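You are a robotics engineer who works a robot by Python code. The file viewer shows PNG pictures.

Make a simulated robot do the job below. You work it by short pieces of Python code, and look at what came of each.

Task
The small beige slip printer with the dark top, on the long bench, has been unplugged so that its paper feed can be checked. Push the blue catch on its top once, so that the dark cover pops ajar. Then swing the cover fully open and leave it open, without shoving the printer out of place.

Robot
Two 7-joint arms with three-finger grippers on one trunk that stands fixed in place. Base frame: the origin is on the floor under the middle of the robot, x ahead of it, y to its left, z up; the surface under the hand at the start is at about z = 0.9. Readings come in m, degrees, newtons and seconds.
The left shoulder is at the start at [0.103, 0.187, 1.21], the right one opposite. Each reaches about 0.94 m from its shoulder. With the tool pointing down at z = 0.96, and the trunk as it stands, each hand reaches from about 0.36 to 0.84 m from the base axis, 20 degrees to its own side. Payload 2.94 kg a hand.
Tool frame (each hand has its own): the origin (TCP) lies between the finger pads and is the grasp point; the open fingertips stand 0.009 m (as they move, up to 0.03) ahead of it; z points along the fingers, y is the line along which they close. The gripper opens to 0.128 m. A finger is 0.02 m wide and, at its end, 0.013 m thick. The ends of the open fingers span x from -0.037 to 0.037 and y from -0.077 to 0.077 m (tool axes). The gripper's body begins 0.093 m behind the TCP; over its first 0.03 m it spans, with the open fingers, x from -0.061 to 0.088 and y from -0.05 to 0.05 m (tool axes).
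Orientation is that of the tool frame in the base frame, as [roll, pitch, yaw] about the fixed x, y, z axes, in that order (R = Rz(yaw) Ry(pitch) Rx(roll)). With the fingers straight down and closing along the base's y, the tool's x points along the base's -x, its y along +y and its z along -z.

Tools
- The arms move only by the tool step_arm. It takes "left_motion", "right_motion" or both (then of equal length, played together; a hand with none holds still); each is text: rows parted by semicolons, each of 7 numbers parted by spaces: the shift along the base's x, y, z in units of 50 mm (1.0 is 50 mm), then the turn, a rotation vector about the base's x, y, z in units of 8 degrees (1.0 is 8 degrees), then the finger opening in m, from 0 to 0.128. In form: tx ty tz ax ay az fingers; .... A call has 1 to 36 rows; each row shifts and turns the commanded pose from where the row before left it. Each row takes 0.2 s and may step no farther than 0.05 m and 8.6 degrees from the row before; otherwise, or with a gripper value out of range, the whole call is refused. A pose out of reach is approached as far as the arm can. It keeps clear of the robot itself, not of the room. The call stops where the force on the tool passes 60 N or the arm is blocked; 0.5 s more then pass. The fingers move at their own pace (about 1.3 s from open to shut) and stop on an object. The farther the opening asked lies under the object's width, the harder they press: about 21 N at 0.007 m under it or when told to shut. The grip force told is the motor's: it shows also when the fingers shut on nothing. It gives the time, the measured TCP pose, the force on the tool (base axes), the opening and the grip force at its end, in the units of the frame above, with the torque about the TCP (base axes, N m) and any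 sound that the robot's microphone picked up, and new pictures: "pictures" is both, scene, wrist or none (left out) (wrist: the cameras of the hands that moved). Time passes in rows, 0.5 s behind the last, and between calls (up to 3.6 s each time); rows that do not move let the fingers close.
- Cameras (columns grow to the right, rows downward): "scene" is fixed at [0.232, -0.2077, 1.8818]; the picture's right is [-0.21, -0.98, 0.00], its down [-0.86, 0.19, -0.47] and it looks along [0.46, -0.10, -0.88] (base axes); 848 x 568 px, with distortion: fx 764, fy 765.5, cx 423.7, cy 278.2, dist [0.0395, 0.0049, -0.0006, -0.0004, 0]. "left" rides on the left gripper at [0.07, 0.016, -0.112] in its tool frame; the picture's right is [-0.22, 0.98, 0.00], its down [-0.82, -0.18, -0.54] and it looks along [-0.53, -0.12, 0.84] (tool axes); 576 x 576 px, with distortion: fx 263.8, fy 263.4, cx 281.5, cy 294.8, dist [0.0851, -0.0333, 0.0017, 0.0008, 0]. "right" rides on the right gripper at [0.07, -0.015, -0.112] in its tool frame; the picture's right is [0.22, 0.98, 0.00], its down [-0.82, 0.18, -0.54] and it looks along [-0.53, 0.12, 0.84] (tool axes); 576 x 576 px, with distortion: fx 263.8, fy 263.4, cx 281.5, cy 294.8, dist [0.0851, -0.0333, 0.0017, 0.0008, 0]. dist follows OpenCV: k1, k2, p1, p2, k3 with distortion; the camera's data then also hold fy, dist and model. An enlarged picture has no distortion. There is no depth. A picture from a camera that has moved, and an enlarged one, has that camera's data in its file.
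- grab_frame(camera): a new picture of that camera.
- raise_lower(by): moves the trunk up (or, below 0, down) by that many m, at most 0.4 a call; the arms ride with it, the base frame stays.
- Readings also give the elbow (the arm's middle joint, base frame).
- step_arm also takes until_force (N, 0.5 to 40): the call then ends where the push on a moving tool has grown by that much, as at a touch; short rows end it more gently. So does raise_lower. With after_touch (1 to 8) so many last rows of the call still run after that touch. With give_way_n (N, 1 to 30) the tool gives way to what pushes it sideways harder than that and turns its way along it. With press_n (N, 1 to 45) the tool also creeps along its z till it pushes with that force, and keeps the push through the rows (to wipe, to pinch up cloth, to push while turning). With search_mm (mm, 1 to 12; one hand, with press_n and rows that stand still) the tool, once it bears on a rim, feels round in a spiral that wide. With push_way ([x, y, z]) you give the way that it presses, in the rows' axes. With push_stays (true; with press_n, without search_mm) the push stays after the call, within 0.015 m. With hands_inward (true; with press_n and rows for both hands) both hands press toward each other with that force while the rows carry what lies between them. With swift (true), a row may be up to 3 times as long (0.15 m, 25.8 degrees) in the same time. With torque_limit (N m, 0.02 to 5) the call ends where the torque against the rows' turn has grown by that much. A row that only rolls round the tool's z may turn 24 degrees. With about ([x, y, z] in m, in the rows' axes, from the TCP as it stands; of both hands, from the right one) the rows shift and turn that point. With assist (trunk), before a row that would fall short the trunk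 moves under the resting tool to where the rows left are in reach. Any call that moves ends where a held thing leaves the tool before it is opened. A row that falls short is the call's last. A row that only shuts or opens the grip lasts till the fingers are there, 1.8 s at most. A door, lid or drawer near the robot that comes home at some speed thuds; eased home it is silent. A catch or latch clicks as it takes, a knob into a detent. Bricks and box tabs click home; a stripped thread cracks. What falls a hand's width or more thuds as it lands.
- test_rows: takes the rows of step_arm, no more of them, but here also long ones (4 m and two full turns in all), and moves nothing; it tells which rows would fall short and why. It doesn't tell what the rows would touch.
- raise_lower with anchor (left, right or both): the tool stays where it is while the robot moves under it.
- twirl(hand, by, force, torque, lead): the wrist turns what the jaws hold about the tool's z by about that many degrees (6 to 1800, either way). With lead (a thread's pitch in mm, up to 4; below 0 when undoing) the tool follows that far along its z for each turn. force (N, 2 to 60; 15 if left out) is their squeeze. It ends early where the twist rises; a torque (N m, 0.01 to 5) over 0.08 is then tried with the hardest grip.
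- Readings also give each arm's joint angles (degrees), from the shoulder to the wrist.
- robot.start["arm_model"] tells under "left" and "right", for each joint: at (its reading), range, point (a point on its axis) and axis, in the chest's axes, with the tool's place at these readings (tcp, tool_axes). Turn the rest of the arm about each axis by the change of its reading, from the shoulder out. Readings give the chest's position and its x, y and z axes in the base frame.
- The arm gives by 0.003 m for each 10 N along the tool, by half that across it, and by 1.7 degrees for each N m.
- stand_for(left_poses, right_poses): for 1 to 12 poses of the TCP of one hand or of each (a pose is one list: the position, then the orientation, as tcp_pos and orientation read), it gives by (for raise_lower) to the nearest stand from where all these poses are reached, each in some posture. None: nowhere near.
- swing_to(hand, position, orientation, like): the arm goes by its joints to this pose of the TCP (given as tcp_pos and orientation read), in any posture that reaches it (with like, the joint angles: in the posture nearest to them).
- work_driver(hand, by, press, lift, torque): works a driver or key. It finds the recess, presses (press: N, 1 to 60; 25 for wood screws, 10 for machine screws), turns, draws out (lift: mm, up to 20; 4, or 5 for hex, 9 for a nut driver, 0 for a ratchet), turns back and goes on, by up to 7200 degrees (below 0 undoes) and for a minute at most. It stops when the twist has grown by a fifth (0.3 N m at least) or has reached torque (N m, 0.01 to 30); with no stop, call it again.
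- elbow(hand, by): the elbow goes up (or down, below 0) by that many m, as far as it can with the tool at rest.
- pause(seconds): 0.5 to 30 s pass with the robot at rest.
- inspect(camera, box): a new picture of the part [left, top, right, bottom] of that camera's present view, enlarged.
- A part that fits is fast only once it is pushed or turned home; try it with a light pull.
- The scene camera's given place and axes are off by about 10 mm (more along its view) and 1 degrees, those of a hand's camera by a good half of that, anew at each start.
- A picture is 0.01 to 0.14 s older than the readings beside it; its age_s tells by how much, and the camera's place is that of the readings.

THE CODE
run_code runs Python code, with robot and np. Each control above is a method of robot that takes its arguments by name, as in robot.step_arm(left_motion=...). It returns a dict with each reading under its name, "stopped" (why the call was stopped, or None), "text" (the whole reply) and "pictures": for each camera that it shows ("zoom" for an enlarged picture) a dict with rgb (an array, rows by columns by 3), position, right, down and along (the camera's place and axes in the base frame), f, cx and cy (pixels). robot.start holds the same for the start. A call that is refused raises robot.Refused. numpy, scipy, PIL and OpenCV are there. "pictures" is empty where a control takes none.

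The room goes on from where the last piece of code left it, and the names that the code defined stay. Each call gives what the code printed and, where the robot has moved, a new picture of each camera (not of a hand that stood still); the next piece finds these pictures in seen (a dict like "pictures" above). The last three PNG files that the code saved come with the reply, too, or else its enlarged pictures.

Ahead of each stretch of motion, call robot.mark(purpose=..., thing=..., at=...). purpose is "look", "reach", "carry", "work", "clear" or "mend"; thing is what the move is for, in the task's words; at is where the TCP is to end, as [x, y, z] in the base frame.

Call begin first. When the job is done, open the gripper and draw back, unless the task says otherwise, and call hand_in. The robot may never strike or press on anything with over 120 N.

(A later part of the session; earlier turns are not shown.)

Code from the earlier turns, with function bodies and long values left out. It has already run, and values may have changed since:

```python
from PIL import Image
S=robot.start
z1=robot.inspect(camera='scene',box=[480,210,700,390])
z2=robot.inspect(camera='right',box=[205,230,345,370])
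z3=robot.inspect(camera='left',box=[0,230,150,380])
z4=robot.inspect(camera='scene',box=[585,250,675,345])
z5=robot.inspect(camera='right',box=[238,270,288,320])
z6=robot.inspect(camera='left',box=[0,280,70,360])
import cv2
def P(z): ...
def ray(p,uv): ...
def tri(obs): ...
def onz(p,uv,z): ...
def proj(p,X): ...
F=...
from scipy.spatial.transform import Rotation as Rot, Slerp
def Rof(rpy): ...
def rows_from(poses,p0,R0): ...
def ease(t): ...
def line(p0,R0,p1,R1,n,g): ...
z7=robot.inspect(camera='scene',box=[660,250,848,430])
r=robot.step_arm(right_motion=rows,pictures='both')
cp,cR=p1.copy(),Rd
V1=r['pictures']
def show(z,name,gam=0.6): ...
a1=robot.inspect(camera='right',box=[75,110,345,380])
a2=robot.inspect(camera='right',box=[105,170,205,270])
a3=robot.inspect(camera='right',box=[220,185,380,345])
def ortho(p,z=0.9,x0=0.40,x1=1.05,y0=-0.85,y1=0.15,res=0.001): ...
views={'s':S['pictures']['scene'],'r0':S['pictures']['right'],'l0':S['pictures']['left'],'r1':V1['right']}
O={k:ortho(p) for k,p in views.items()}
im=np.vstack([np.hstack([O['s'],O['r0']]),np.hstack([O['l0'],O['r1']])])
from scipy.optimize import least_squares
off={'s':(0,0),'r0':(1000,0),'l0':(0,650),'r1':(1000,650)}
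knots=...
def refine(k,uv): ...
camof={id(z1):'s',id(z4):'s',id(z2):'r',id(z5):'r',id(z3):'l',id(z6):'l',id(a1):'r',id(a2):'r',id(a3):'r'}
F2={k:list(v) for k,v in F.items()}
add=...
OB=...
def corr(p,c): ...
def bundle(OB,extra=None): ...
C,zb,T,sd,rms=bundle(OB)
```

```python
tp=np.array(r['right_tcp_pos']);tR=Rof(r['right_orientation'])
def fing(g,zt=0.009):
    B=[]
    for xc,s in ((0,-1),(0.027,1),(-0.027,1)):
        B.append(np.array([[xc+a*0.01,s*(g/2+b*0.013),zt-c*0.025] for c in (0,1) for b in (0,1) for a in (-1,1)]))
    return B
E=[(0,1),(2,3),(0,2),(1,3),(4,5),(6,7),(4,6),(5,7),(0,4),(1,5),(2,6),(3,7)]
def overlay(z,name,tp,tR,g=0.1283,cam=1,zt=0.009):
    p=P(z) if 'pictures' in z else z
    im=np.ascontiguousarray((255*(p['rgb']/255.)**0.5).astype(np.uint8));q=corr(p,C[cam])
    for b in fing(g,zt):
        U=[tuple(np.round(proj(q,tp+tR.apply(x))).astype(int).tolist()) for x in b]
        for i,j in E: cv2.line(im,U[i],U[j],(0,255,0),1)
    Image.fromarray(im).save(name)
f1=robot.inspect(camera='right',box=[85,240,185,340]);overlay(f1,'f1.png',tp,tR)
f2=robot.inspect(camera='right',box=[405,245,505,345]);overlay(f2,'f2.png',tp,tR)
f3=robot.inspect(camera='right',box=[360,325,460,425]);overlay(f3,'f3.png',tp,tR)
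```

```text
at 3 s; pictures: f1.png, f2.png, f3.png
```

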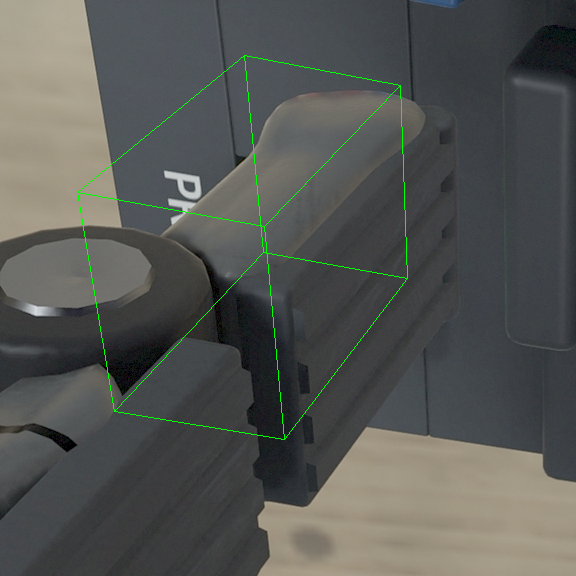

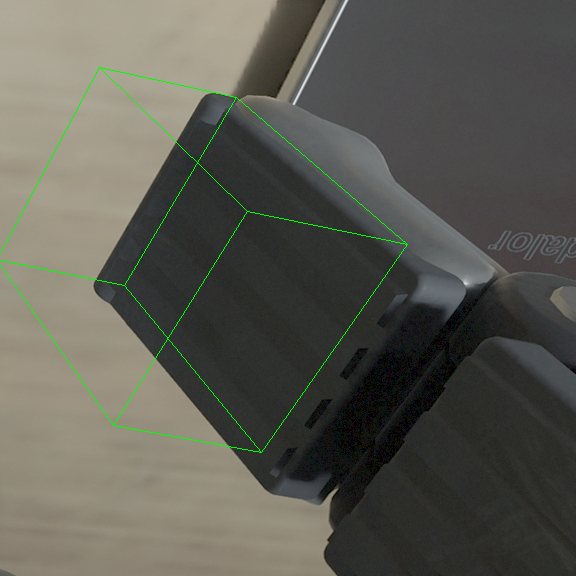

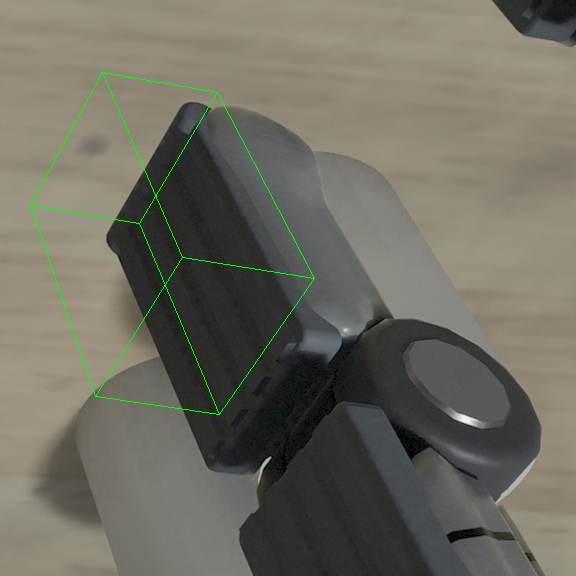

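```python
g2=0.1283/2
EX=[('r',P(z),np.array(uv,float),5.0,tp+tR.apply(x)) for z,uv,x in [
 (f1,(452,108),(0.01,-g2,0.009)),(f1,(458,320),(-0.01,-g2,0.009)),
 (f2,(205,92),(0.037,g2,0.009)),(f2,(91,287),(0.017,g2,0.009)),
 (f3,(184,101),(-0.017,g2,0.009)),(f3,(104,240),(-0.037,g2,0.009))]]
C,zb,T,sd,rms=bundle(OB,EX)
print(C,zb,rms);print(sd[:25])
for c,p,uv,s,X in EX: print(proj(corr(p,C[1]),X)-uv)
for k,v in T.items():
    if k[0]!='k':print(k,v)
overlay(f1,'f1.png',tp,tR);overlay(f2,'f2.png',tp,tR)
overlay(z7,'f3.png',np.array(S['right_tcp_pos']),Rof(S['right_orientation']),cam=0)
```

```text
[[-0.0046 -0.0022 -0.0017 -0.0162  0.0005 -0.0081]
 [-0.0042 -0.0061  0.0001  0.0041 -0.0015  0.0017]
 [-0.008   0.002   0.0135 -0.0039 -0.0043 -0.0027]] 0.899334726394372 0.5859595641348868
[0.0024 0.0025 0.0018 0.0023 0.0023 0.0026 0.0003 0.0003 0.0004 0.0008 0.001  0.0023 0.0021 0.002  0.0016 0.0023 0.0033 0.003  0.0009 0.0009 0.001  0.0019
 0.0011 0.0011 0.0014]
[1.5    1.3346]
[ -1.3009 -13.6979]
[ 0.3532 -1.0183]
[-0.4396  1.2039]
[-1.6792  4.194 ]
[-0.2068  0.1099]
top_front_near [ 0.5411 -0.5915  1.0011]
top_front_far [ 0.679  -0.6042  0.9999]
cov_front_far [ 0.6837 -0.53    1.0071]
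cov_back_near [ 0.5589 -0.3998  1.0048]
cov_back_far [ 0.6931 -0.4112  1.0075]
blue_far_cov [ 0.5804 -0.525   1.0353]
blue_far_front [ 0.5797 -0.5313  1.0358]
blue_near_front [ 0.5529 -0.529   1.0356]
blue_near_cov [ 0.554  -0.523   1.0334]
nose_near [ 0.5539 -0.5164  1.0084]
nose_far [ 0.5817 -0.519   1.0081]
grip_near_top [ 0.5946 -0.5172  1.0258]
base_back_near [ 0.5592 -0.3956  0.901 ]
base_front_near [ 0.5408 -0.5921  0.9056]
hinge_near_end [ 0.5628 -0.3934  1.0032]
hinge_far_end [ 0.6919 -0.4054  1.0075]
rail_near_front [ 0.5491 -0.537   1.0042]
rail_near_back [ 0.5507 -0.5218  1.0033]
red_top_mid [ 0.5696 -0.559   1.0154]
green_top_mid [ 0.6456 -0.5662  1.0089]
seamA [ 0.5928 -0.5464  1.0003]
seamB [ 0.5905 -0.5756  1.0004]
seamC [ 0.5457 -0.5419  1.0003]
seamD [ 0.5432 -0.5719  0.9995]
nose_root_near [ 0.5534 -0.5223  1.0201]
cov_front_near [ 0.5491 -0.5186  1.0044]
grip_far_top [ 0.6405 -0.5209  1.0266]
at 3 s; pictures: f1.png, f2.png, f3.png
```

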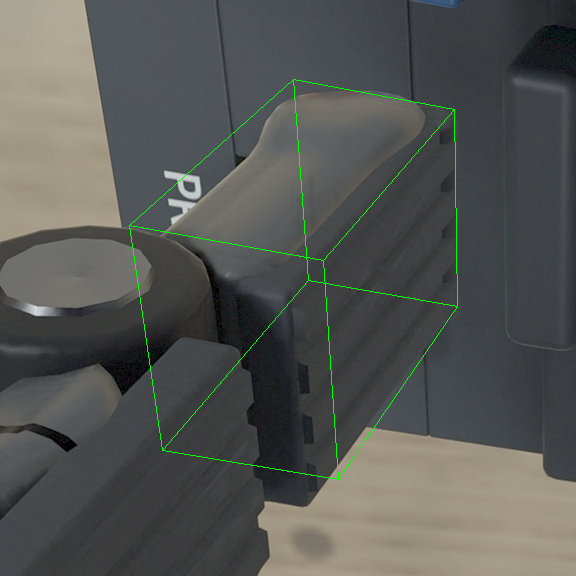

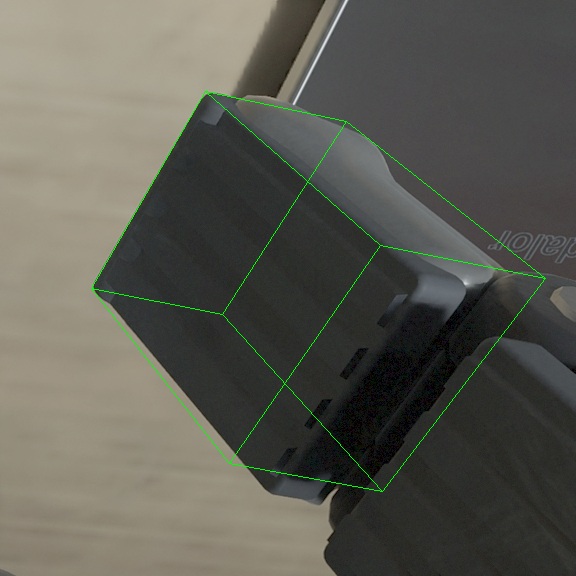

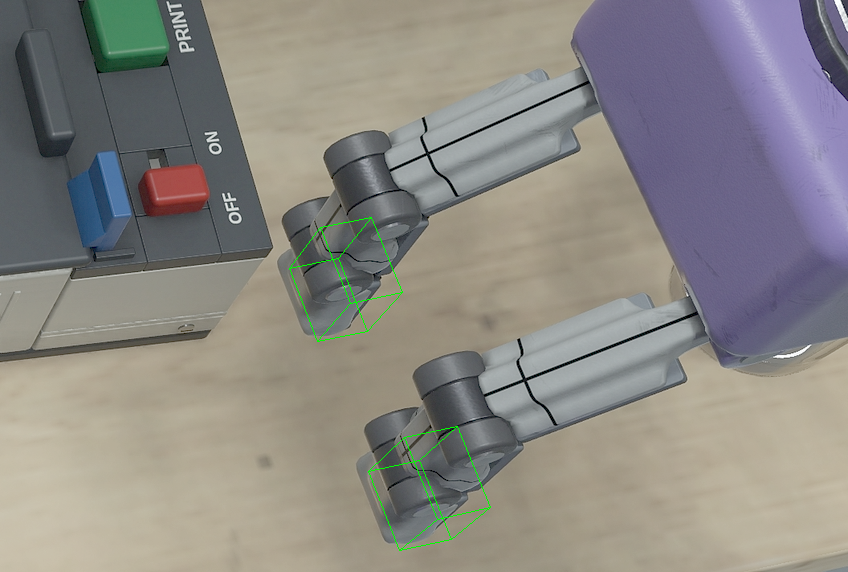

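```python
yaw=-5.26
v=np.array([np.cos(np.radians(yaw)),np.sin(np.radians(yaw)),0]);u=np.array([v[1],-v[0],0]);ez=np.array([0,0,1.])
Rd=Rof([180,0,180+yaw])
back=np.array([0.5668,-0.5238,0])
p2=back-u*(0.077+0.007)-v*0.001+ez*1.032
print(p2)
robot.mark(purpose='reach',thing='blue catch',at=[float(a) for a in p2])
r=robot.step_arm(right_motion=rows_from(line(cp,cR,p2,Rd,7,0.128),cp,cR),pictures='wrist');print(r['text'])
cp,cR=p2.copy(),Rd
tp=np.array(r['right_tcp_pos']);tR=Rof(r['right_orientation'])
b1=robot.inspect(camera='right',box=[50,170,250,370]);overlay(b1,'b1.png',tp,tR)
q=corr(P(b1),C[1])
for k in ('blue_near_cov','blue_near_front','nose_near','nose_far','grip_near_top','cov_front_near'):print(k,proj(q,T[k]))
```

```text
[ 0.5735 -0.4401  1.032 ]
clock: 4.5
left_tcp_pos: [0.4891, -0.0261, 1.2624]
left_orientation: [-179.9, 0.0, 180.0]
left_wrist_force: [-0.3, 0.2, 0.1]
left_torque: [0.0, 0.01, 0.0]
left_finger_gap: 0.128
left_grasp_force: 0.1
left_joint angles: [138.2, 49.3, -61.8, 93.1, -63.4, 111.1, -97.2]
left_elbow: [0.4215, 0.2751, 1.364]
right_tcp_pos: [0.5732, -0.4398, 1.0308]
right_orientation: [179.7, -0.2, 174.8]
right_wrist_force: [-1.0, 0.3, -0.1]
right_torque: [-0.03, -0.01, -0.02]
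right_finger_gap: 0.1283
right_grasp_force: 0.1
right_joint angles: [-14.5, 134.8, 22.1, 83.0, 130.3, -68.5, 11.6]
right_elbow: [0.252, -0.4545, 1.3768]
right joints allow a turn about the tool's z of: [170.0, -190.0]
trunk travel left (down, up): [-0.403, 0.144]
chest position: [0.0558, 0.0004, 1.1948]
chest axes: [[0.8775, 0.0, -0.4795], [0.0, 1.0, 0.0], [0.4795, 0.0, 0.8775]]
blue_near_cov [147.4569 246.8071]
blue_near_front [ 94.2981 241.2278]
nose_near [264.2575 192.1214]
nose_far [272.1366 324.9309]
grip_near_top [251.5919 432.934 ]
cov_front_near [257.0517 157.2551]
at 4 s; pictures: scene, right, b1.png
```

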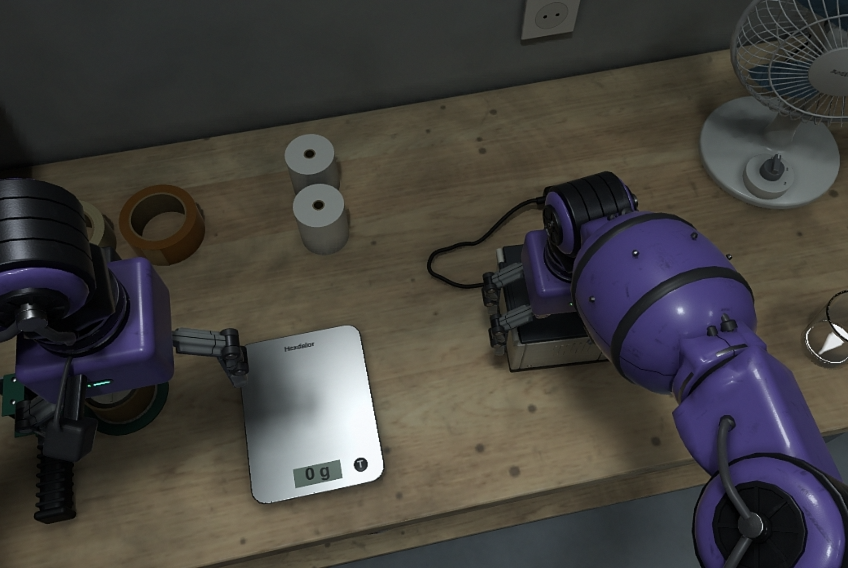

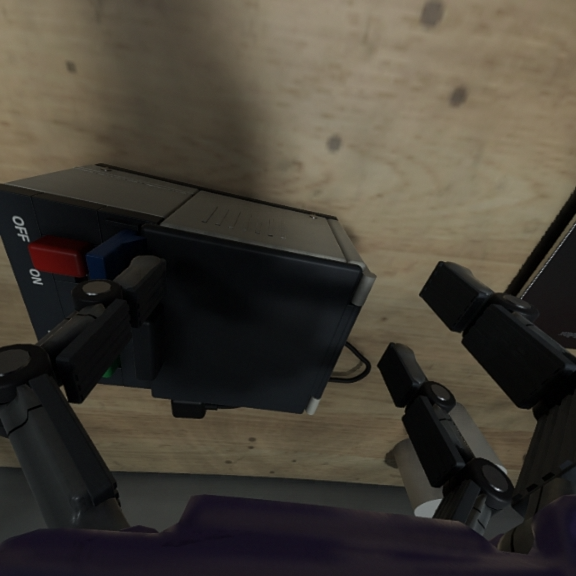

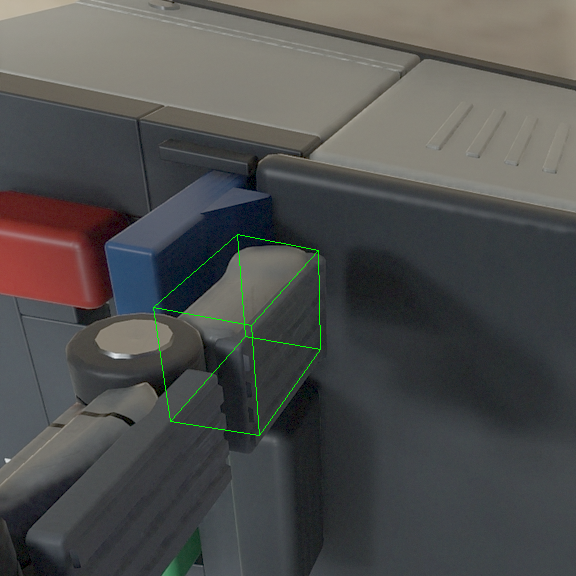

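```python
def brief(r):
    print({k:r[k] for k in r if k.startswith('right_') or k in('stopped','clock')})
    for l in r['text'].split('\n'):
        if not l.startswith(('left_','right_','chest','trunk','clock')):print(l)
p3=cp+u*0.013
robot.mark(purpose='work',thing='blue catch',at=[float(a) for a in p3])
poses=[(cp+u*d,Rd,0.128) for d in (0.003,0.006,0.008,0.010,0.0115,0.013)]
r=robot.step_arm(right_motion=rows_from(poses,cp,cR),until_force=7,pictures='wrist');brief(r)
cp=p3.copy()
tp=np.array(r['right_tcp_pos']);tR=Rof(r['right_orientation'])
b2=robot.inspect(camera='right',box=[50,170,250,370]);show(b2,'b2.png',0.5)
```

```text
{'stopped': None, 'clock': 6.1, 'right_tcp_pos': [0.572, -0.4531, 1.0308], 'right_orientation': [179.8, -0.1, 174.7], 'right_wrist_force': [-1.0, 0.6, -0.1], 'right_torque': [0.0, 0.01, -0.03], 'right_finger_gap': 0.1283, 'right_grasp_force': 0.0, 'right_joint angles': [-14.6, 133.8, 21.9, 81.8, 130.1, -69.1, 10.1], 'right_elbow': [0.2503, -0.4562, 1.3707]}
right joints allow a turn about the tool's z of: [170.0, -190.0]
at 6 s; pictures: scene, right, b2.png
```

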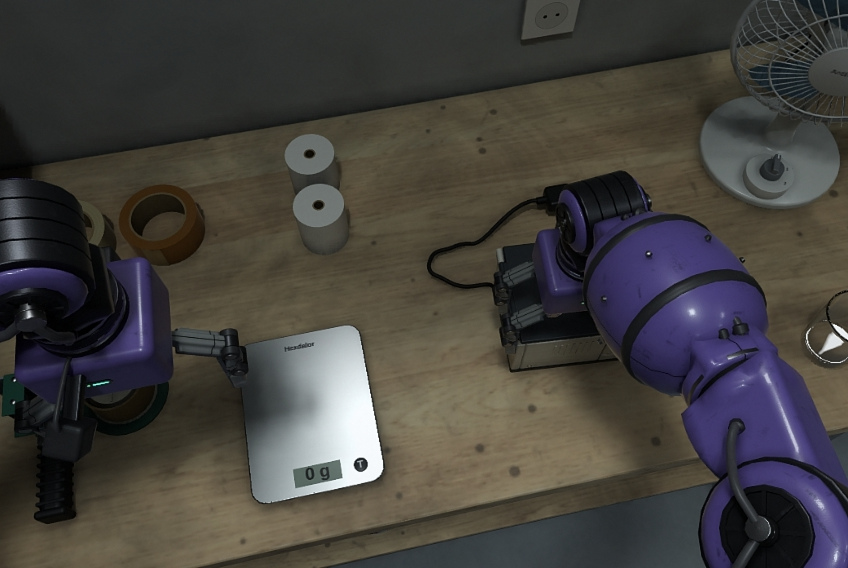

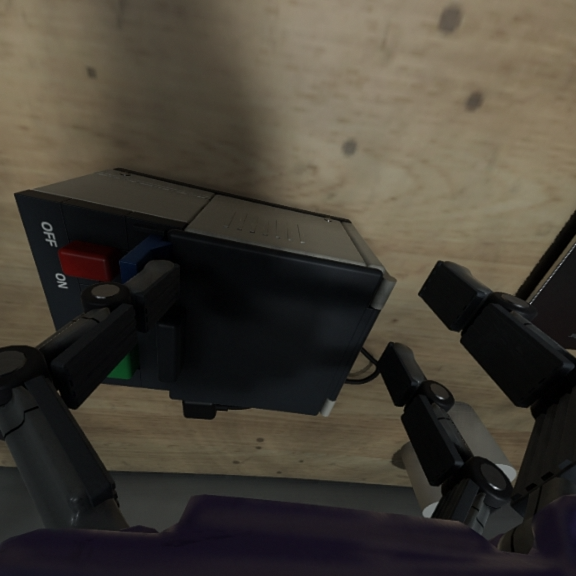

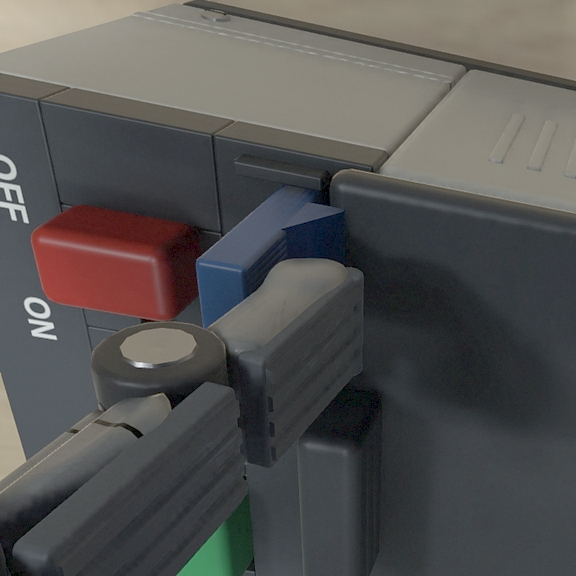

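```python
r=robot.pause(seconds=0.6);brief(r)
b3=robot.inspect(camera='right',box=[95,215,205,325]);show(b3,'b3.png',0.5)
```

```text
{'stopped': None, 'clock': 6.7, 'right_tcp_pos': [0.5721, -0.4529, 1.0308], 'right_orientation': [179.8, -0.1, 174.7], 'right_wrist_force': [-0.2, 0.8, -0.4], 'right_mean force': [-0.18, 0.91, 0.32], 'right_torque': [-0.03, -0.01, -0.04], 'right_finger_gap': 0.1283, 'right_grasp_force': 0.0, 'right_joint angles': [-14.6, 133.8, 21.9, 81.8, 130.0, -69.1, 10.2], 'right_elbow': [0.2503, -0.4562, 1.3707]}
at 7 s; pictures: scene, b3.png
```

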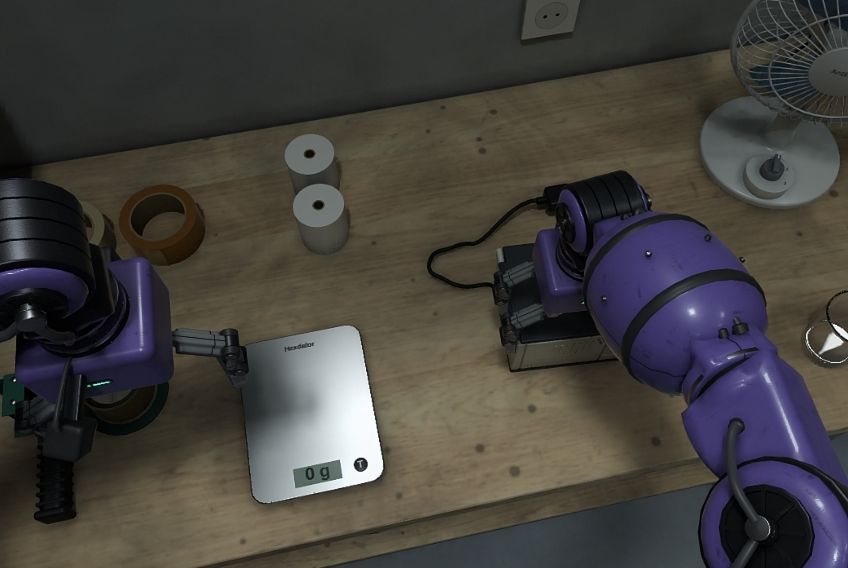

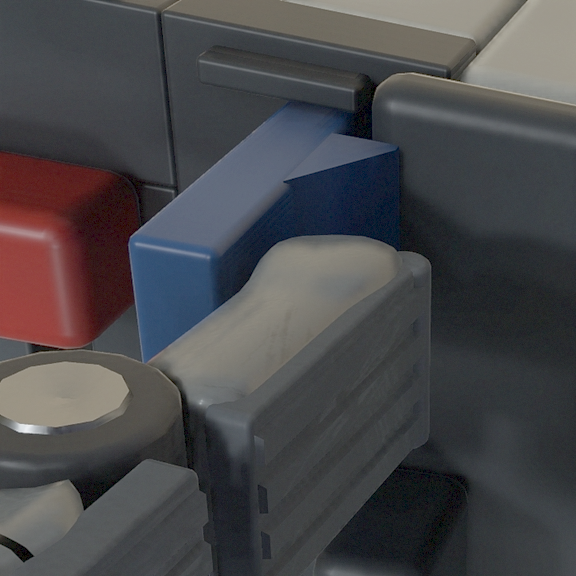

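```python
from scipy.interpolate import PchipInterpolator
back=np.array([0.567,-0.5226,0])
p4=back+u*(0.064-0.006)-v*0.028+ez*1.032
W=np.array([cp,cp-u*0.004+ez*0.022,cp+u*0.03-v*0.012+ez*0.030,p4-u*0.03+ez*0.008,p4-u*0.004,p4])
tt=[0,2,4,7,9,10]
sp=PchipInterpolator(tt,W)
poses=[(sp(i),Rd,0.128) for i in range(1,11)]
for q_,_,_ in poses:print(q_)
rows=rows_from(poses,cp,cR)
t=robot.test_rows(right_motion=rows)['text'];print(t)
if t.startswith('every row'):
    robot.mark(purpose='mend',thing='blue catch',at=[float(a) for a in p4])
    r=robot.step_arm(right_motion=rows,pictures='wrist');brief(r)
    cp=p4.copy()
    tp=np.array(r['right_tcp_pos']);tR=Rof(r['right_orientation'])
    c1=robot.inspect(camera='right',box=[300,270,460,430]);overlay(c1,'c1.png',tp,tR)
    q=corr(P(c1),C[1])
    for k in ('blue_near_cov','blue_near_front','blue_far_front','nose_near','grip_near_top','cov_front_near'):print(k,proj(q,T[k]))
```

```text
[ 0.5726 -0.4495  1.0452]
[ 0.5727 -0.449   1.054 ]
[ 0.567  -0.4607  1.0595]
[ 0.5576 -0.4818  1.062 ]
[ 0.5493 -0.5036  1.0574]
[ 0.5413 -0.5278  1.048 ]
[ 0.5366 -0.5479  1.04  ]
[ 0.535  -0.5634  1.0347]
[ 0.5342 -0.5738  1.032 ]
[ 0.5338 -0.5778  1.032 ]
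every row is in reach
{'stopped': None, 'clock': 9.0, 'right_tcp_pos': [0.5332, -0.578, 1.0307], 'right_orientation': [179.7, -0.1, 174.8], 'right_wrist_force': [0.4, -0.1, -0.3], 'right_torque': [0.0, -0.01, 0.03], 'right_finger_gap': 0.1283, 'right_grasp_force': 0.1, 'right_joint angles': [-12.8, 123.8, 18.4, 71.3, 126.1, -75.0, -4.5], 'right_elbow': [0.2152, -0.4973, 1.3372]}
right joints allow a turn about the tool's z of: [190.0, -170.0]
blue_near_cov [302.4101 294.9678]
blue_near_front [270.5792 296.522 ]
blue_far_front [207.1361 415.4564]
nose_near [293.0439 194.9791]
grip_near_top [247.1587 430.48  ]
cov_front_near [282.1563 158.1052]
at 9 s; pictures: scene, right, c1.png
```

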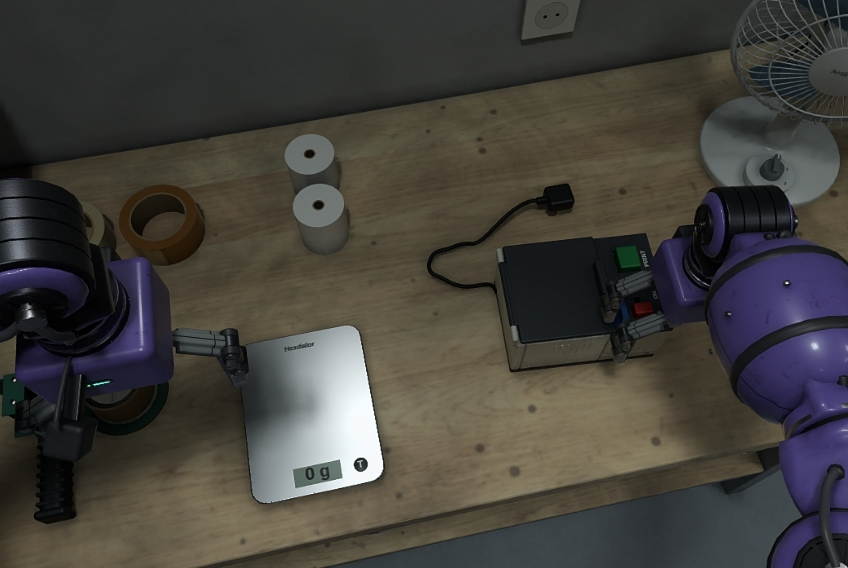

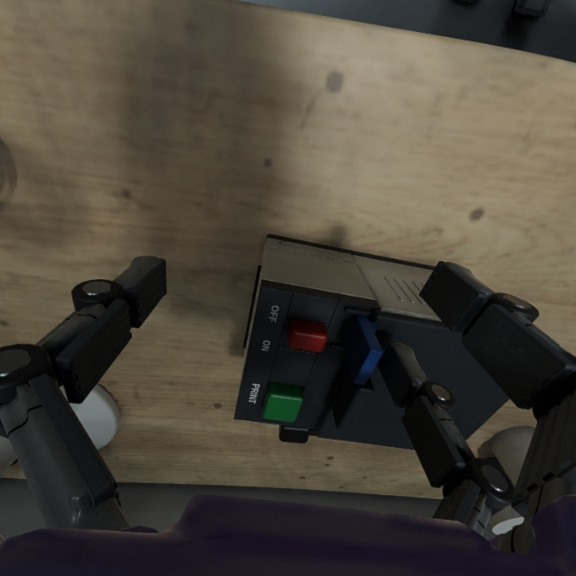

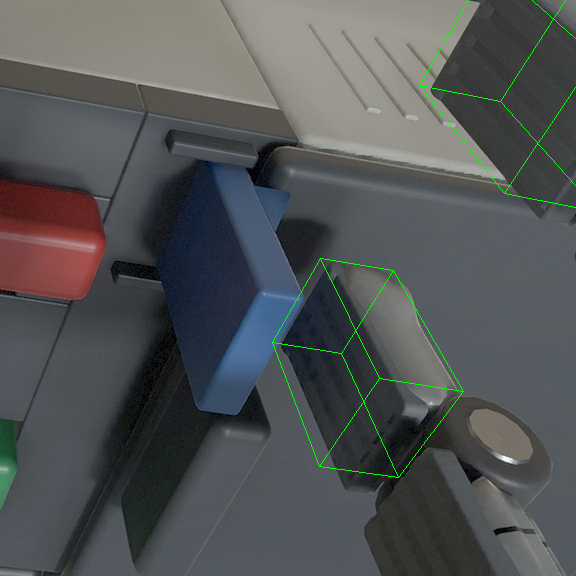

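```python
p5=cp+u*0.014
robot.mark(purpose='work',thing='blue catch',at=[float(a) for a in p5])
poses=[(cp+u*d,Rd,0.128) for d in (0.003,0.006,0.0085,0.0105,0.0125,0.014)]
r=robot.step_arm(right_motion=rows_from(poses,cp,cR),until_force=7,pictures='wrist');brief(r)
cp=p5.copy()
tp=np.array(r['right_tcp_pos']);tR=Rof(r['right_orientation'])
c2=robot.inspect(camera='right',box=[300,270,460,430]);show(c2,'c2.png',0.5)
```

```text
{'stopped': None, 'clock': 10.5, 'right_tcp_pos': [0.5311, -0.5883, 1.0321], 'right_orientation': [179.8, -0.2, 175.1], 'right_wrist_force': [1.4, 4.9, -1.5], 'right_torque': [-0.06, 0.04, 0.1], 'right_finger_gap': 0.1283, 'right_grasp_force': 0.1, 'right_joint angles': [-14.2, 123.9, 18.7, 69.0, 127.0, -75.4, -7.0], 'right_elbow': [0.2159, -0.4961, 1.3384]}
right joints allow a turn about the tool's z of: [190.0, -160.0]
at 11 s; pictures: scene, right, c2.png
```

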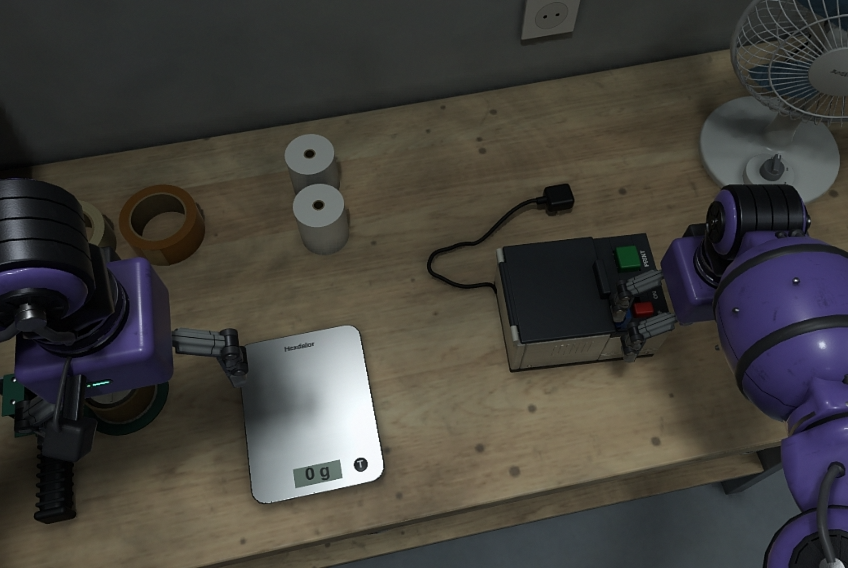

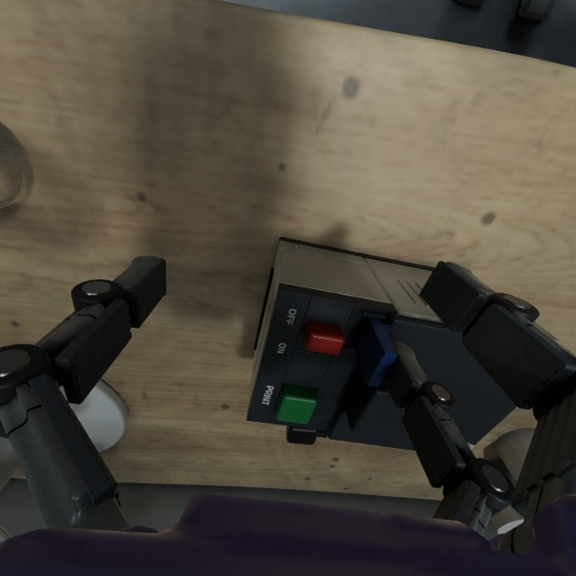

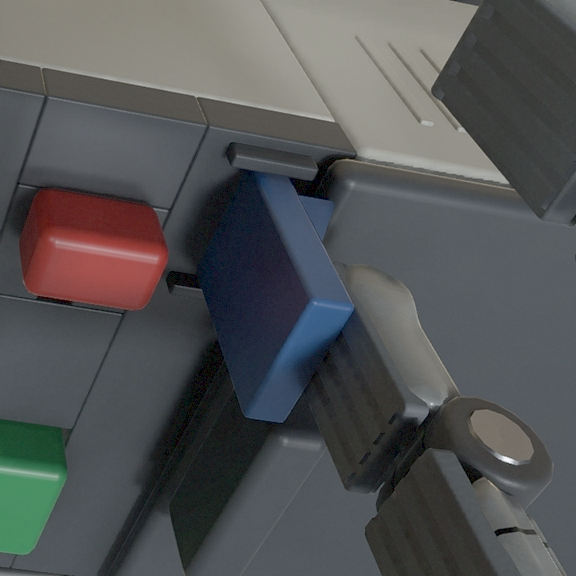

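```python
p6=cp+u*0.004
robot.mark(purpose='work',thing='blue catch',at=[float(a) for a in p6])
poses=[(cp+u*d,Rd,0.128) for d in (0.0015,0.003,0.004)]
r=robot.step_arm(right_motion=rows_from(poses,cp,cR),until_force=4,pictures='wrist');brief(r)
cp=p6.copy()
tp=np.array(r['right_tcp_pos']);tR=Rof(r['right_orientation']);print(cp)
c3=robot.inspect(camera='right',box=[300,270,460,430]);show(c3,'c3.png',0.5)
c4=robot.inspect(camera='scene',box=[480,210,700,390]);show(c4,'c4.png',0.7)
```

```text
{'stopped': "stopped in row 3 (right hand): the force on the tool changed by as much as was asked; the commanded pose now lies on the row's line, as far along as the tool got", 'clock': 11.6, 'right_tcp_pos': [0.5324, -0.591, 1.0319], 'right_orientation': [179.9, -0.1, 174.9], 'right_wrist_force': [-0.4, -0.3, 0.6], 'right_torque': [0.02, 0.0, 0.07], 'right_finger_gap': 0.1283, 'right_grasp_force': 0.0, 'right_joint angles': [-14.5, 123.9, 18.7, 68.6, 127.1, -75.4, -7.2], 'right_elbow': [0.2159, -0.4961, 1.3384]}
right joints allow a turn about the tool's z of: [190.0, -160.0]
stopped in row 3 (right hand): the force on the tool changed by as much as was asked; the commanded pose now lies on the row's line, as far along as the tool got
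[ 0.5322 -0.5957  1.032 ]
at 12 s; pictures: scene, c3.png, c4.png
```

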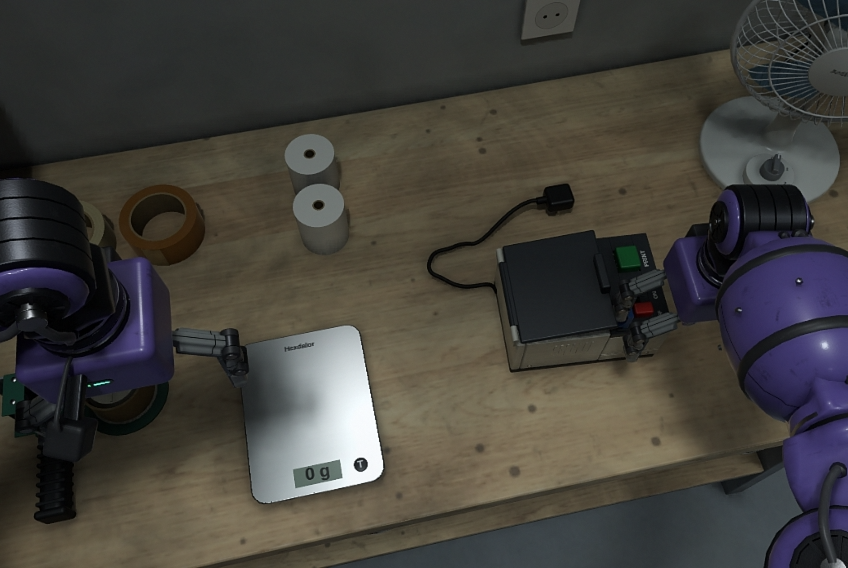

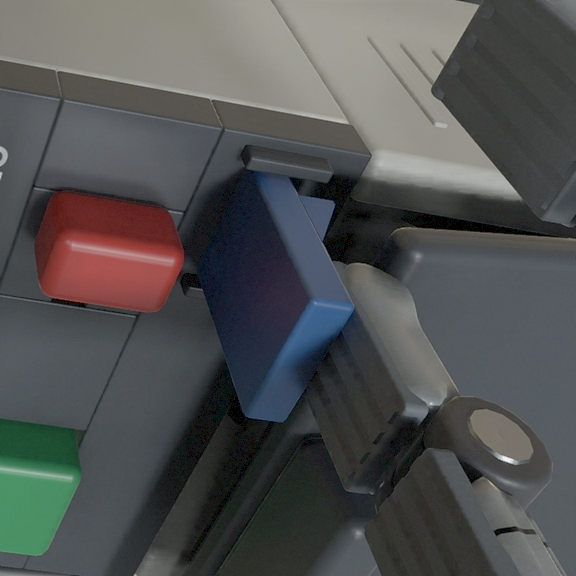

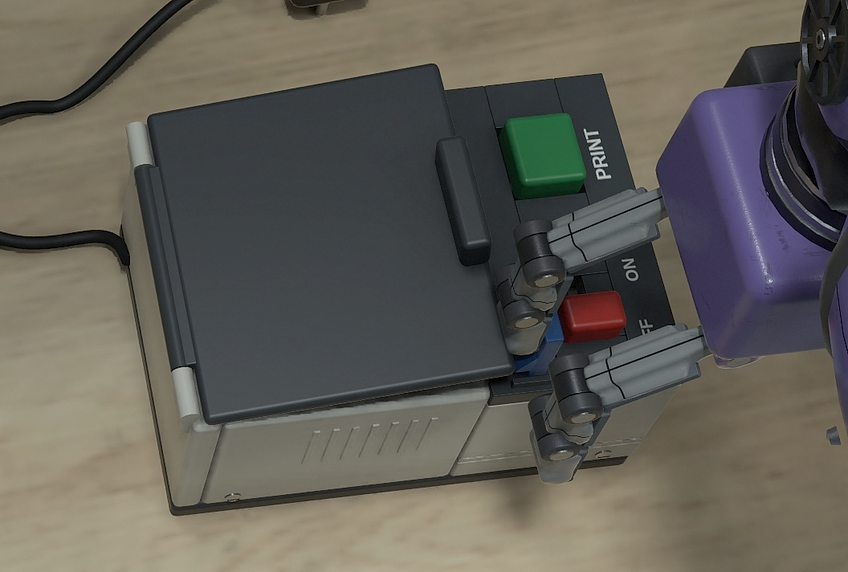

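```python
H=np.array([0.6272,-0.3990,1.0035])
def loc(X): d=np.array(X)-H;return np.array([d@u,d@v,d[2]])
def glob(s,t,h): return H+u*s+v*t+ez*h
for k,x in T.items():
    if k[0]!='k':print(k,loc(x))
def covpt(th,s,t,n):
    a=np.radians(th);return glob(s*np.cos(a)-n*np.sin(a),t,s*np.sin(a)+n*np.cos(a))
def angle(z,cam,key,uv):
    q=corr(P(z),C[cam]);L=loc(T[key]) if isinstance(key,str) else key
    ths=np.arange(-5,150,0.1);e=[np.linalg.norm(proj(q,covpt(t,*L))-uv) for t in ths];i=np.argmin(e);return ths[i],e[i]
print(angle(c4,0,'cov_front_far',(435,66)),angle(z1,0,'cov_front_far',(433,87)),angle(c3,1,'cov_front_near',(400,236)))
def Rt(phi): return Rot.from_rotvec(v*np.radians(phi))*Rd
print(Rt(45).as_matrix())
def tcp_for(tip,phi,g,zt): return tip-Rt(phi).apply([0,-g/2,zt])
cp=np.array([0.5326,-0.591,1.032]);cR=Rd
G=0.040
pre=tcp_for(glob(0.153,0,0.052),45,G,0.028);print(pre,loc(pre),loc(cp))
W=np.array([np.r_[cp,0,0.128],np.r_[cp+ez*0.024-u*0.004,0,0.128],np.r_[cp+ez*0.050-u*0.010+v*0.018,10,0.105],np.r_[pre+ez*0.008+u*0.008-v*0.008,38,0.05],np.r_[pre,45,G]])
sp=PchipInterpolator([0,3,5,9,11],W)
path1=[(sp(i)[:3],Rt(sp(i)[3]),float(sp(i)[4])) for i in range(1,12)]
for p_,R_,g_ in path1:
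    print([loc(p_+R_.apply(x)).round(3) for x in ([0,-g_/2-0.013,0.03 if g_<0.12 else 0.009],[0,-0.077,0.009],[0.027,g_/2,0.03 if g_<0.12 else 0.009],[-0.027,g_/2,0.03 if g_<0.12 else 0.009])])
sw=[]
for th in np.linspace(10,115,18):
    phi=np.interp(th,[10,30,115],[45,42,-25]);sw.append((tcp_for(covpt(th,0.125,0,-0.003),phi,G,0.018),Rt(phi),G))
print(robot.test_rows(right_motion=rows_from(path1+sw,cp,cR))['text'])
qs=corr(views['s'],C[0])
for z in (1.1,1.2,1.3):print('fan',onz(qs,(833,72),z),onz(qs,(731,50),z),onz(qs,(800,120),z))
```

```text
top_front_near [ 0.1996 -0.0681 -0.0024]
top_front_far [ 0.1996  0.0704 -0.0036]
cov_front_far [0.1253 0.0683 0.0036]
cov_back_near [ 0.007  -0.068   0.0013]
cov_back_far [0.0061 0.0668 0.004 ]
blue_far_cov [ 0.1297 -0.035   0.0318]
blue_far_front [ 0.1361 -0.0351  0.0323]
blue_near_front [ 0.1363 -0.0621  0.0321]
blue_near_cov [ 0.1302 -0.0615  0.0299]
nose_near [ 0.1236 -0.0623  0.0049]
nose_far [ 0.1237 -0.0343  0.0046]
grip_near_top [ 0.1207 -0.0216  0.0223]
base_back_near [ 0.0029 -0.068  -0.1025]
base_front_near [ 0.2002 -0.0683 -0.0979]
hinge_near_end [ 0.0003 -0.0647 -0.0003]
hinge_far_end [0.0004 0.0651 0.004 ]
rail_near_front [ 0.1446 -0.0652  0.0007]
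rail_near_back [ 0.1293 -0.065  -0.0002]
red_top_mid [ 0.1646 -0.0427  0.0119]
green_top_mid [0.1648 0.0337 0.0054]
seamA [ 0.1499 -0.0208 -0.0032]
seamB [ 0.1793 -0.0204 -0.0031]
seamC [ 0.1497 -0.0681 -0.0032]
seamD [ 0.1799 -0.0678 -0.004 ]
nose_root_near [ 0.1295 -0.0622  0.0166]
cov_front_near [ 0.1263 -0.0668  0.0009]
grip_far_top [0.1202 0.0244 0.0231]
(np.float64(7.899999999999954), np.float64(1.3277570138564303)) (np.float64(0.09999999999998188), np.float64(1.0642623718813142)) (np.float64(7.499999999999956), np.float64(6.323298123940484))
[[-0.9958  0.0648  0.0648]
 [ 0.0917  0.7041  0.7041]
 [-0.      0.7071 -0.7071]]
[ 0.6127 -0.557   1.0894] [ 0.1587 -0.      0.0859] [ 0.1999 -0.0766  0.0285]
[array([ 0.276, -0.077,  0.026]), array([ 0.276, -0.077,  0.026]), array([ 0.135, -0.104,  0.026]), array([ 0.135, -0.05 ,  0.026])]
[array([ 0.274, -0.077,  0.034]), array([ 0.274, -0.077,  0.034]), array([ 0.133, -0.104,  0.034]), array([ 0.133, -0.05 ,  0.034])]
[array([ 0.273, -0.077,  0.044]), array([ 0.273, -0.077,  0.044]), array([ 0.132, -0.104,  0.044]), array([ 0.132, -0.05 ,  0.044])]
[array([ 0.264, -0.07 ,  0.032]), array([ 0.27 , -0.07 ,  0.053]), array([ 0.132, -0.097,  0.04 ]), array([ 0.132, -0.043,  0.04 ])]
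[array([ 0.249, -0.059,  0.038]), array([ 0.264, -0.059,  0.056]), array([ 0.133, -0.086,  0.058]), array([ 0.133, -0.032,  0.058])]
[array([ 0.232, -0.046,  0.039]), array([ 0.256, -0.046,  0.054]), array([ 0.133, -0.073,  0.069]), array([ 0.133, -0.019,  0.069])]
[array([ 0.212, -0.031,  0.041]), array([ 0.245, -0.031,  0.049]), array([ 0.132, -0.058,  0.078]), array([ 0.132, -0.004,  0.078])]
[array([ 0.193, -0.017,  0.044]), array([ 0.233, -0.017,  0.044]), array([ 0.131, -0.044,  0.083]), array([0.131, 0.01 , 0.083])]
[array([ 0.178, -0.008,  0.047]), array([ 0.222, -0.008,  0.039]), array([ 0.128, -0.035,  0.086]), array([0.128, 0.019, 0.086])]
[array([ 0.168, -0.003,  0.046]), array([ 0.214, -0.003,  0.033]), array([ 0.126, -0.03 ,  0.084]), array([0.126, 0.024, 0.084])]
[array([ 0.161, -0.   ,  0.041]), array([0.207, 0.   , 0.025]), array([ 0.123, -0.027,  0.079]), array([0.123, 0.027, 0.079])]
right hand would fall short: row 8, 9, 10, 11, 12, 13, 14, 15, 16, 29 (row 8: joint 1 at its end (1 is at the shoulder); short by 0.017 m and 8.0 degrees; the last pose is in reach with the trunk moved by -0.05 m; with assist the robot looks for a place from which the rows are in reach)
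fan [ 0.8108 -0.8797  1.1   ] [ 0.8754 -0.7648  1.1   ] [ 0.7465 -0.8054  1.1   ]
fan [ 0.7373 -0.7935  1.2   ] [ 0.7936 -0.6933  1.2   ] [ 0.6811 -0.7286  1.2   ]
fan [ 0.6638 -0.7072  1.3   ] [ 0.7119 -0.6217  1.3   ] [ 0.6158 -0.6519  1.3   ]
at 12 s; pictures: scene
```

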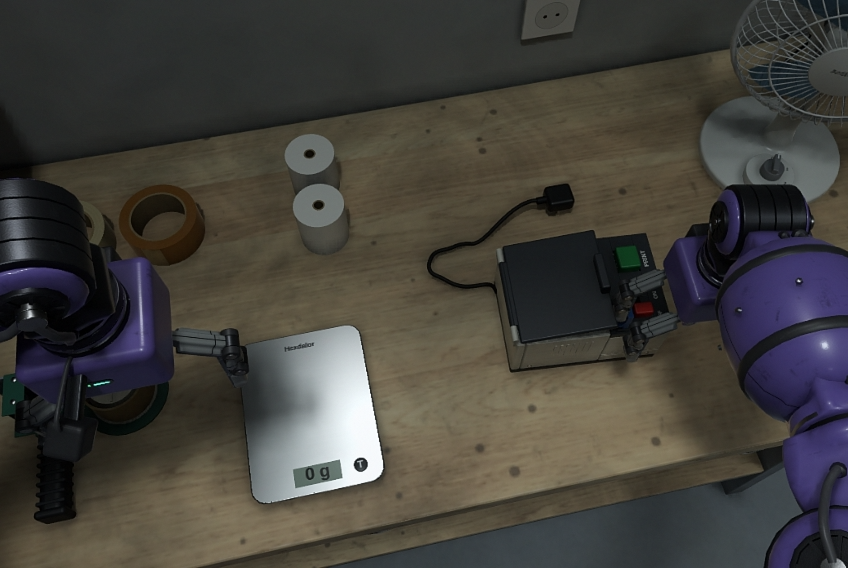

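```python
def Rt(phi,psi=0): return Rot.from_rotvec(v*np.radians(phi))*Rd*Rot.from_euler('y',-psi,degrees=True)
print(Rt(0,20).apply([0,0,1]))
def tcp_for(tip,R,g,zt): return tip-R.apply([0,-g/2,zt])
for phi0,psi in ((25,0),(30,0),(35,10),(40,15),(45,20),(45,30),(50,30)):
    R1=Rt(phi0,psi);pre=tcp_for(glob(0.145,0,0.045),R1,G,0.028)
    W=np.array([np.r_[cp,0],np.r_[cp+ez*0.024-u*0.004,0],np.r_[cp+ez*0.050-u*0.010+v*0.018,.25],np.r_[pre+ez*0.008+u*0.008-v*0.008,.85],np.r_[pre,1]])
    sp=PchipInterpolator([0,3,5,9,11],W)
    path1=[(sp(i)[:3],Rt(sp(i)[3]*phi0,sp(i)[3]*psi),G) for i in range(1,12)]
    sw=[]
    for th in np.linspace(10,120,18):
        R=Rt(np.interp(th,[10,30,120],[phi0,phi0-3,-15]),psi);sw.append((tcp_for(covpt(th,0.125,0,-0.003),R,G,0.018),R,G))
    print(phi0,psi,robot.test_rows(right_motion=rows_from(path1+sw,cp,cR))['text'])
qr=corr(views['r0'],C[1])
for z in (1.05,1.1,1.15,1.2):print('fan',onz(qr,(122,410),z),onz(qr,(10,515),z),onz(qs,(731,50),z))
```

```text
[ 0.3406 -0.0314 -0.9397]
25 0 right hand would fall short: row 11 (row 11: the arm is stretched; short by 0.006 m and 1.0 degrees; another posture of the arm reaches the last pose; with assist the robot looks for a place from which the rows are in reach)
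30 0 right hand would fall short: row 9, 10, 11 (row 9: joint 2, 5 at its end (1 is at the shoulder); short by 0.006 m and 2.0 degrees; another posture of the arm reaches the last pose; with assist the robot looks for a place from which the rows are in reach)
35 10 every row is in reach
40 15 every row is in reach
45 20 right hand would fall short: row 11 (row 11: joint 1, 5 at its end (1 is at the shoulder); short by 0.004 m and 2.0 degrees; another posture of the arm reaches the last pose; with assist the robot looks for a place from which the rows are in reach)
45 30 right hand would fall short: row 11, 12, 13 (row 11: joint 1, 5 at its end (1 is at the shoulder); short by 0.005 m and 2.0 degrees; another posture of the arm reaches the last pose; with assist the robot looks for a place from which the rows are in reach)
50 30 right hand would fall short: row 10, 11, 12, 13, 14, 15 (row 10: joint 1, 5 at its end (1 is at the shoulder); short by 0.005 m and 4.0 degrees; another posture of the arm reaches the last pose; with assist the robot looks for a place from which the rows are in reach)
fan [ 0.9405 -0.7903  1.05  ] [ 1.6043 -1.2036  1.05  ] [ 0.9163 -0.8006  1.05  ]
fan [ 0.8595 -0.7593  1.1   ] [ 1.4376 -1.1193  1.1   ] [ 0.8754 -0.7648  1.1   ]
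fan [ 0.7784 -0.7284  1.15  ] [ 1.271 -1.035  1.15 ] [ 0.8345 -0.729   1.15  ]
fan [ 0.6974 -0.6974  1.2   ] [ 1.1044 -0.9507  1.2   ] [ 0.7936 -0.6933  1.2   ]
at 12 s; pictures: scene
```

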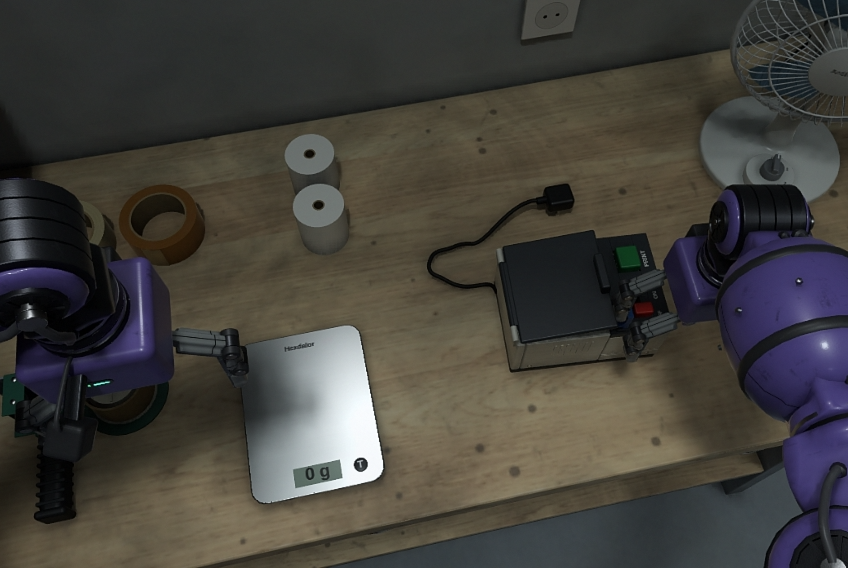

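```python
phi0,psi=33,12
R1=Rt(phi0,psi);pre=tcp_for(glob(0.150,0,0.058),R1,G,0.028);print(pre,loc(pre))
W=np.array([np.r_[cp,0,.128],np.r_[cp+ez*0.026-u*0.004,0,.128],np.r_[cp+ez*0.056-u*0.008+v*0.016,.22,.108],np.r_[pre+ez*0.006+u*0.008-v*0.008,.85,.05],np.r_[pre,1,G]])
sp=PchipInterpolator([0,3,5,9,11],W)
path1=[(sp(i)[:3],Rt(sp(i)[3]*phi0,sp(i)[3]*psi),float(sp(i)[4])) for i in range(1,12)]
for p_,R_,g_ in path1:
    zt=np.interp(g_,[0.06,0.1,0.128],[0.03,0.022,0.009])
    print([loc(p_+R_.apply(x)).round(3) for x in ([0,-g_/2-0.013,zt],[0,-0.077,0.009],[0.027,g_/2,zt],[-0.027,g_/2,zt])])
rows=rows_from(path1,cp,cR)
t=robot.test_rows(right_motion=rows)['text'];print(t)
if t.startswith('every row'):
    robot.mark(purpose='reach',thing='dark cover',at=[float(a) for a in pre])
    r=robot.step_arm(right_motion=rows,pictures='wrist');brief(r)
    cp,cR=pre.copy(),R1
    tp=np.array(r['right_tcp_pos']);tR=Rof(r['right_orientation'])
    d1=robot.inspect(camera='right',box=[160,170,420,430]);overlay(d1,'d1.png',tp,tR,g=r['right_finger_gap'],zt=0.028)
    d2=robot.inspect(camera='scene',box=[480,190,700,370]);overlay(d2,'d2.png',tp,tR,g=r['right_finger_gap'],zt=0.028,cam=0)
```

```text
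[ 0.6078 -0.546   1.0954] [ 0.1481 -0.0058  0.0919]
[array([ 0.276, -0.077,  0.026]), array([ 0.276, -0.077,  0.026]), array([ 0.135, -0.104,  0.026]), array([ 0.135, -0.05 ,  0.026])]
[array([ 0.274, -0.077,  0.035]), array([ 0.274, -0.077,  0.035]), array([ 0.133, -0.104,  0.035]), array([ 0.133, -0.05 ,  0.035])]
[array([ 0.273, -0.077,  0.045]), array([ 0.273, -0.077,  0.045]), array([ 0.132, -0.104,  0.046]), array([ 0.132, -0.05 ,  0.046])]
[array([ 0.267, -0.071,  0.055]), array([ 0.271, -0.071,  0.058]), array([ 0.133, -0.098,  0.061]), array([ 0.133, -0.044,  0.062])]
[array([ 0.256, -0.06 ,  0.058]), array([ 0.267, -0.06 ,  0.066]), array([ 0.136, -0.087,  0.072]), array([ 0.136, -0.033,  0.074])]
[array([ 0.239, -0.047,  0.055]), array([ 0.259, -0.048,  0.065]), array([ 0.134, -0.074,  0.075]), array([ 0.135, -0.02 ,  0.079])]
[array([ 0.216, -0.032,  0.053]), array([ 0.246, -0.034,  0.062]), array([ 0.13 , -0.059,  0.078]), array([ 0.131, -0.005,  0.084])]
[array([ 0.192, -0.018,  0.052]), array([ 0.231, -0.021,  0.058]), array([ 0.123, -0.045,  0.078]), array([0.126, 0.009, 0.086])]
[array([ 0.176, -0.009,  0.054]), array([ 0.22 , -0.012,  0.054]), array([ 0.118, -0.035,  0.079]), array([0.122, 0.018, 0.088])]
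[array([ 0.166, -0.003,  0.053]), array([ 0.213, -0.007,  0.049]), array([ 0.115, -0.029,  0.078]), array([0.12 , 0.024, 0.087])]
[array([0.16 , 0.   , 0.049]), array([ 0.208, -0.004,  0.043]), array([ 0.112, -0.026,  0.073]), array([0.118, 0.027, 0.083])]
every row is in reach
{'stopped': None, 'clock': 14.3, 'right_tcp_pos': [0.607, -0.5474, 1.095], 'right_orientation': [146.5, 10.0, 168.1], 'right_wrist_force': [0.5, 0.9, -0.2], 'right_torque': [-0.02, 0.0, -0.01], 'right_finger_gap': 0.0399, 'right_grasp_force': 0.1, 'right_joint angles': [-46.0, 128.7, 46.8, 38.8, 164.4, -86.9, -22.3], 'right_elbow': [0.2634, -0.4821, 1.3]}
right joints allow a turn about the tool's z of: [190.0, -150.0]
at 14 s; pictures: scene, right, d1.png, d2.png
```

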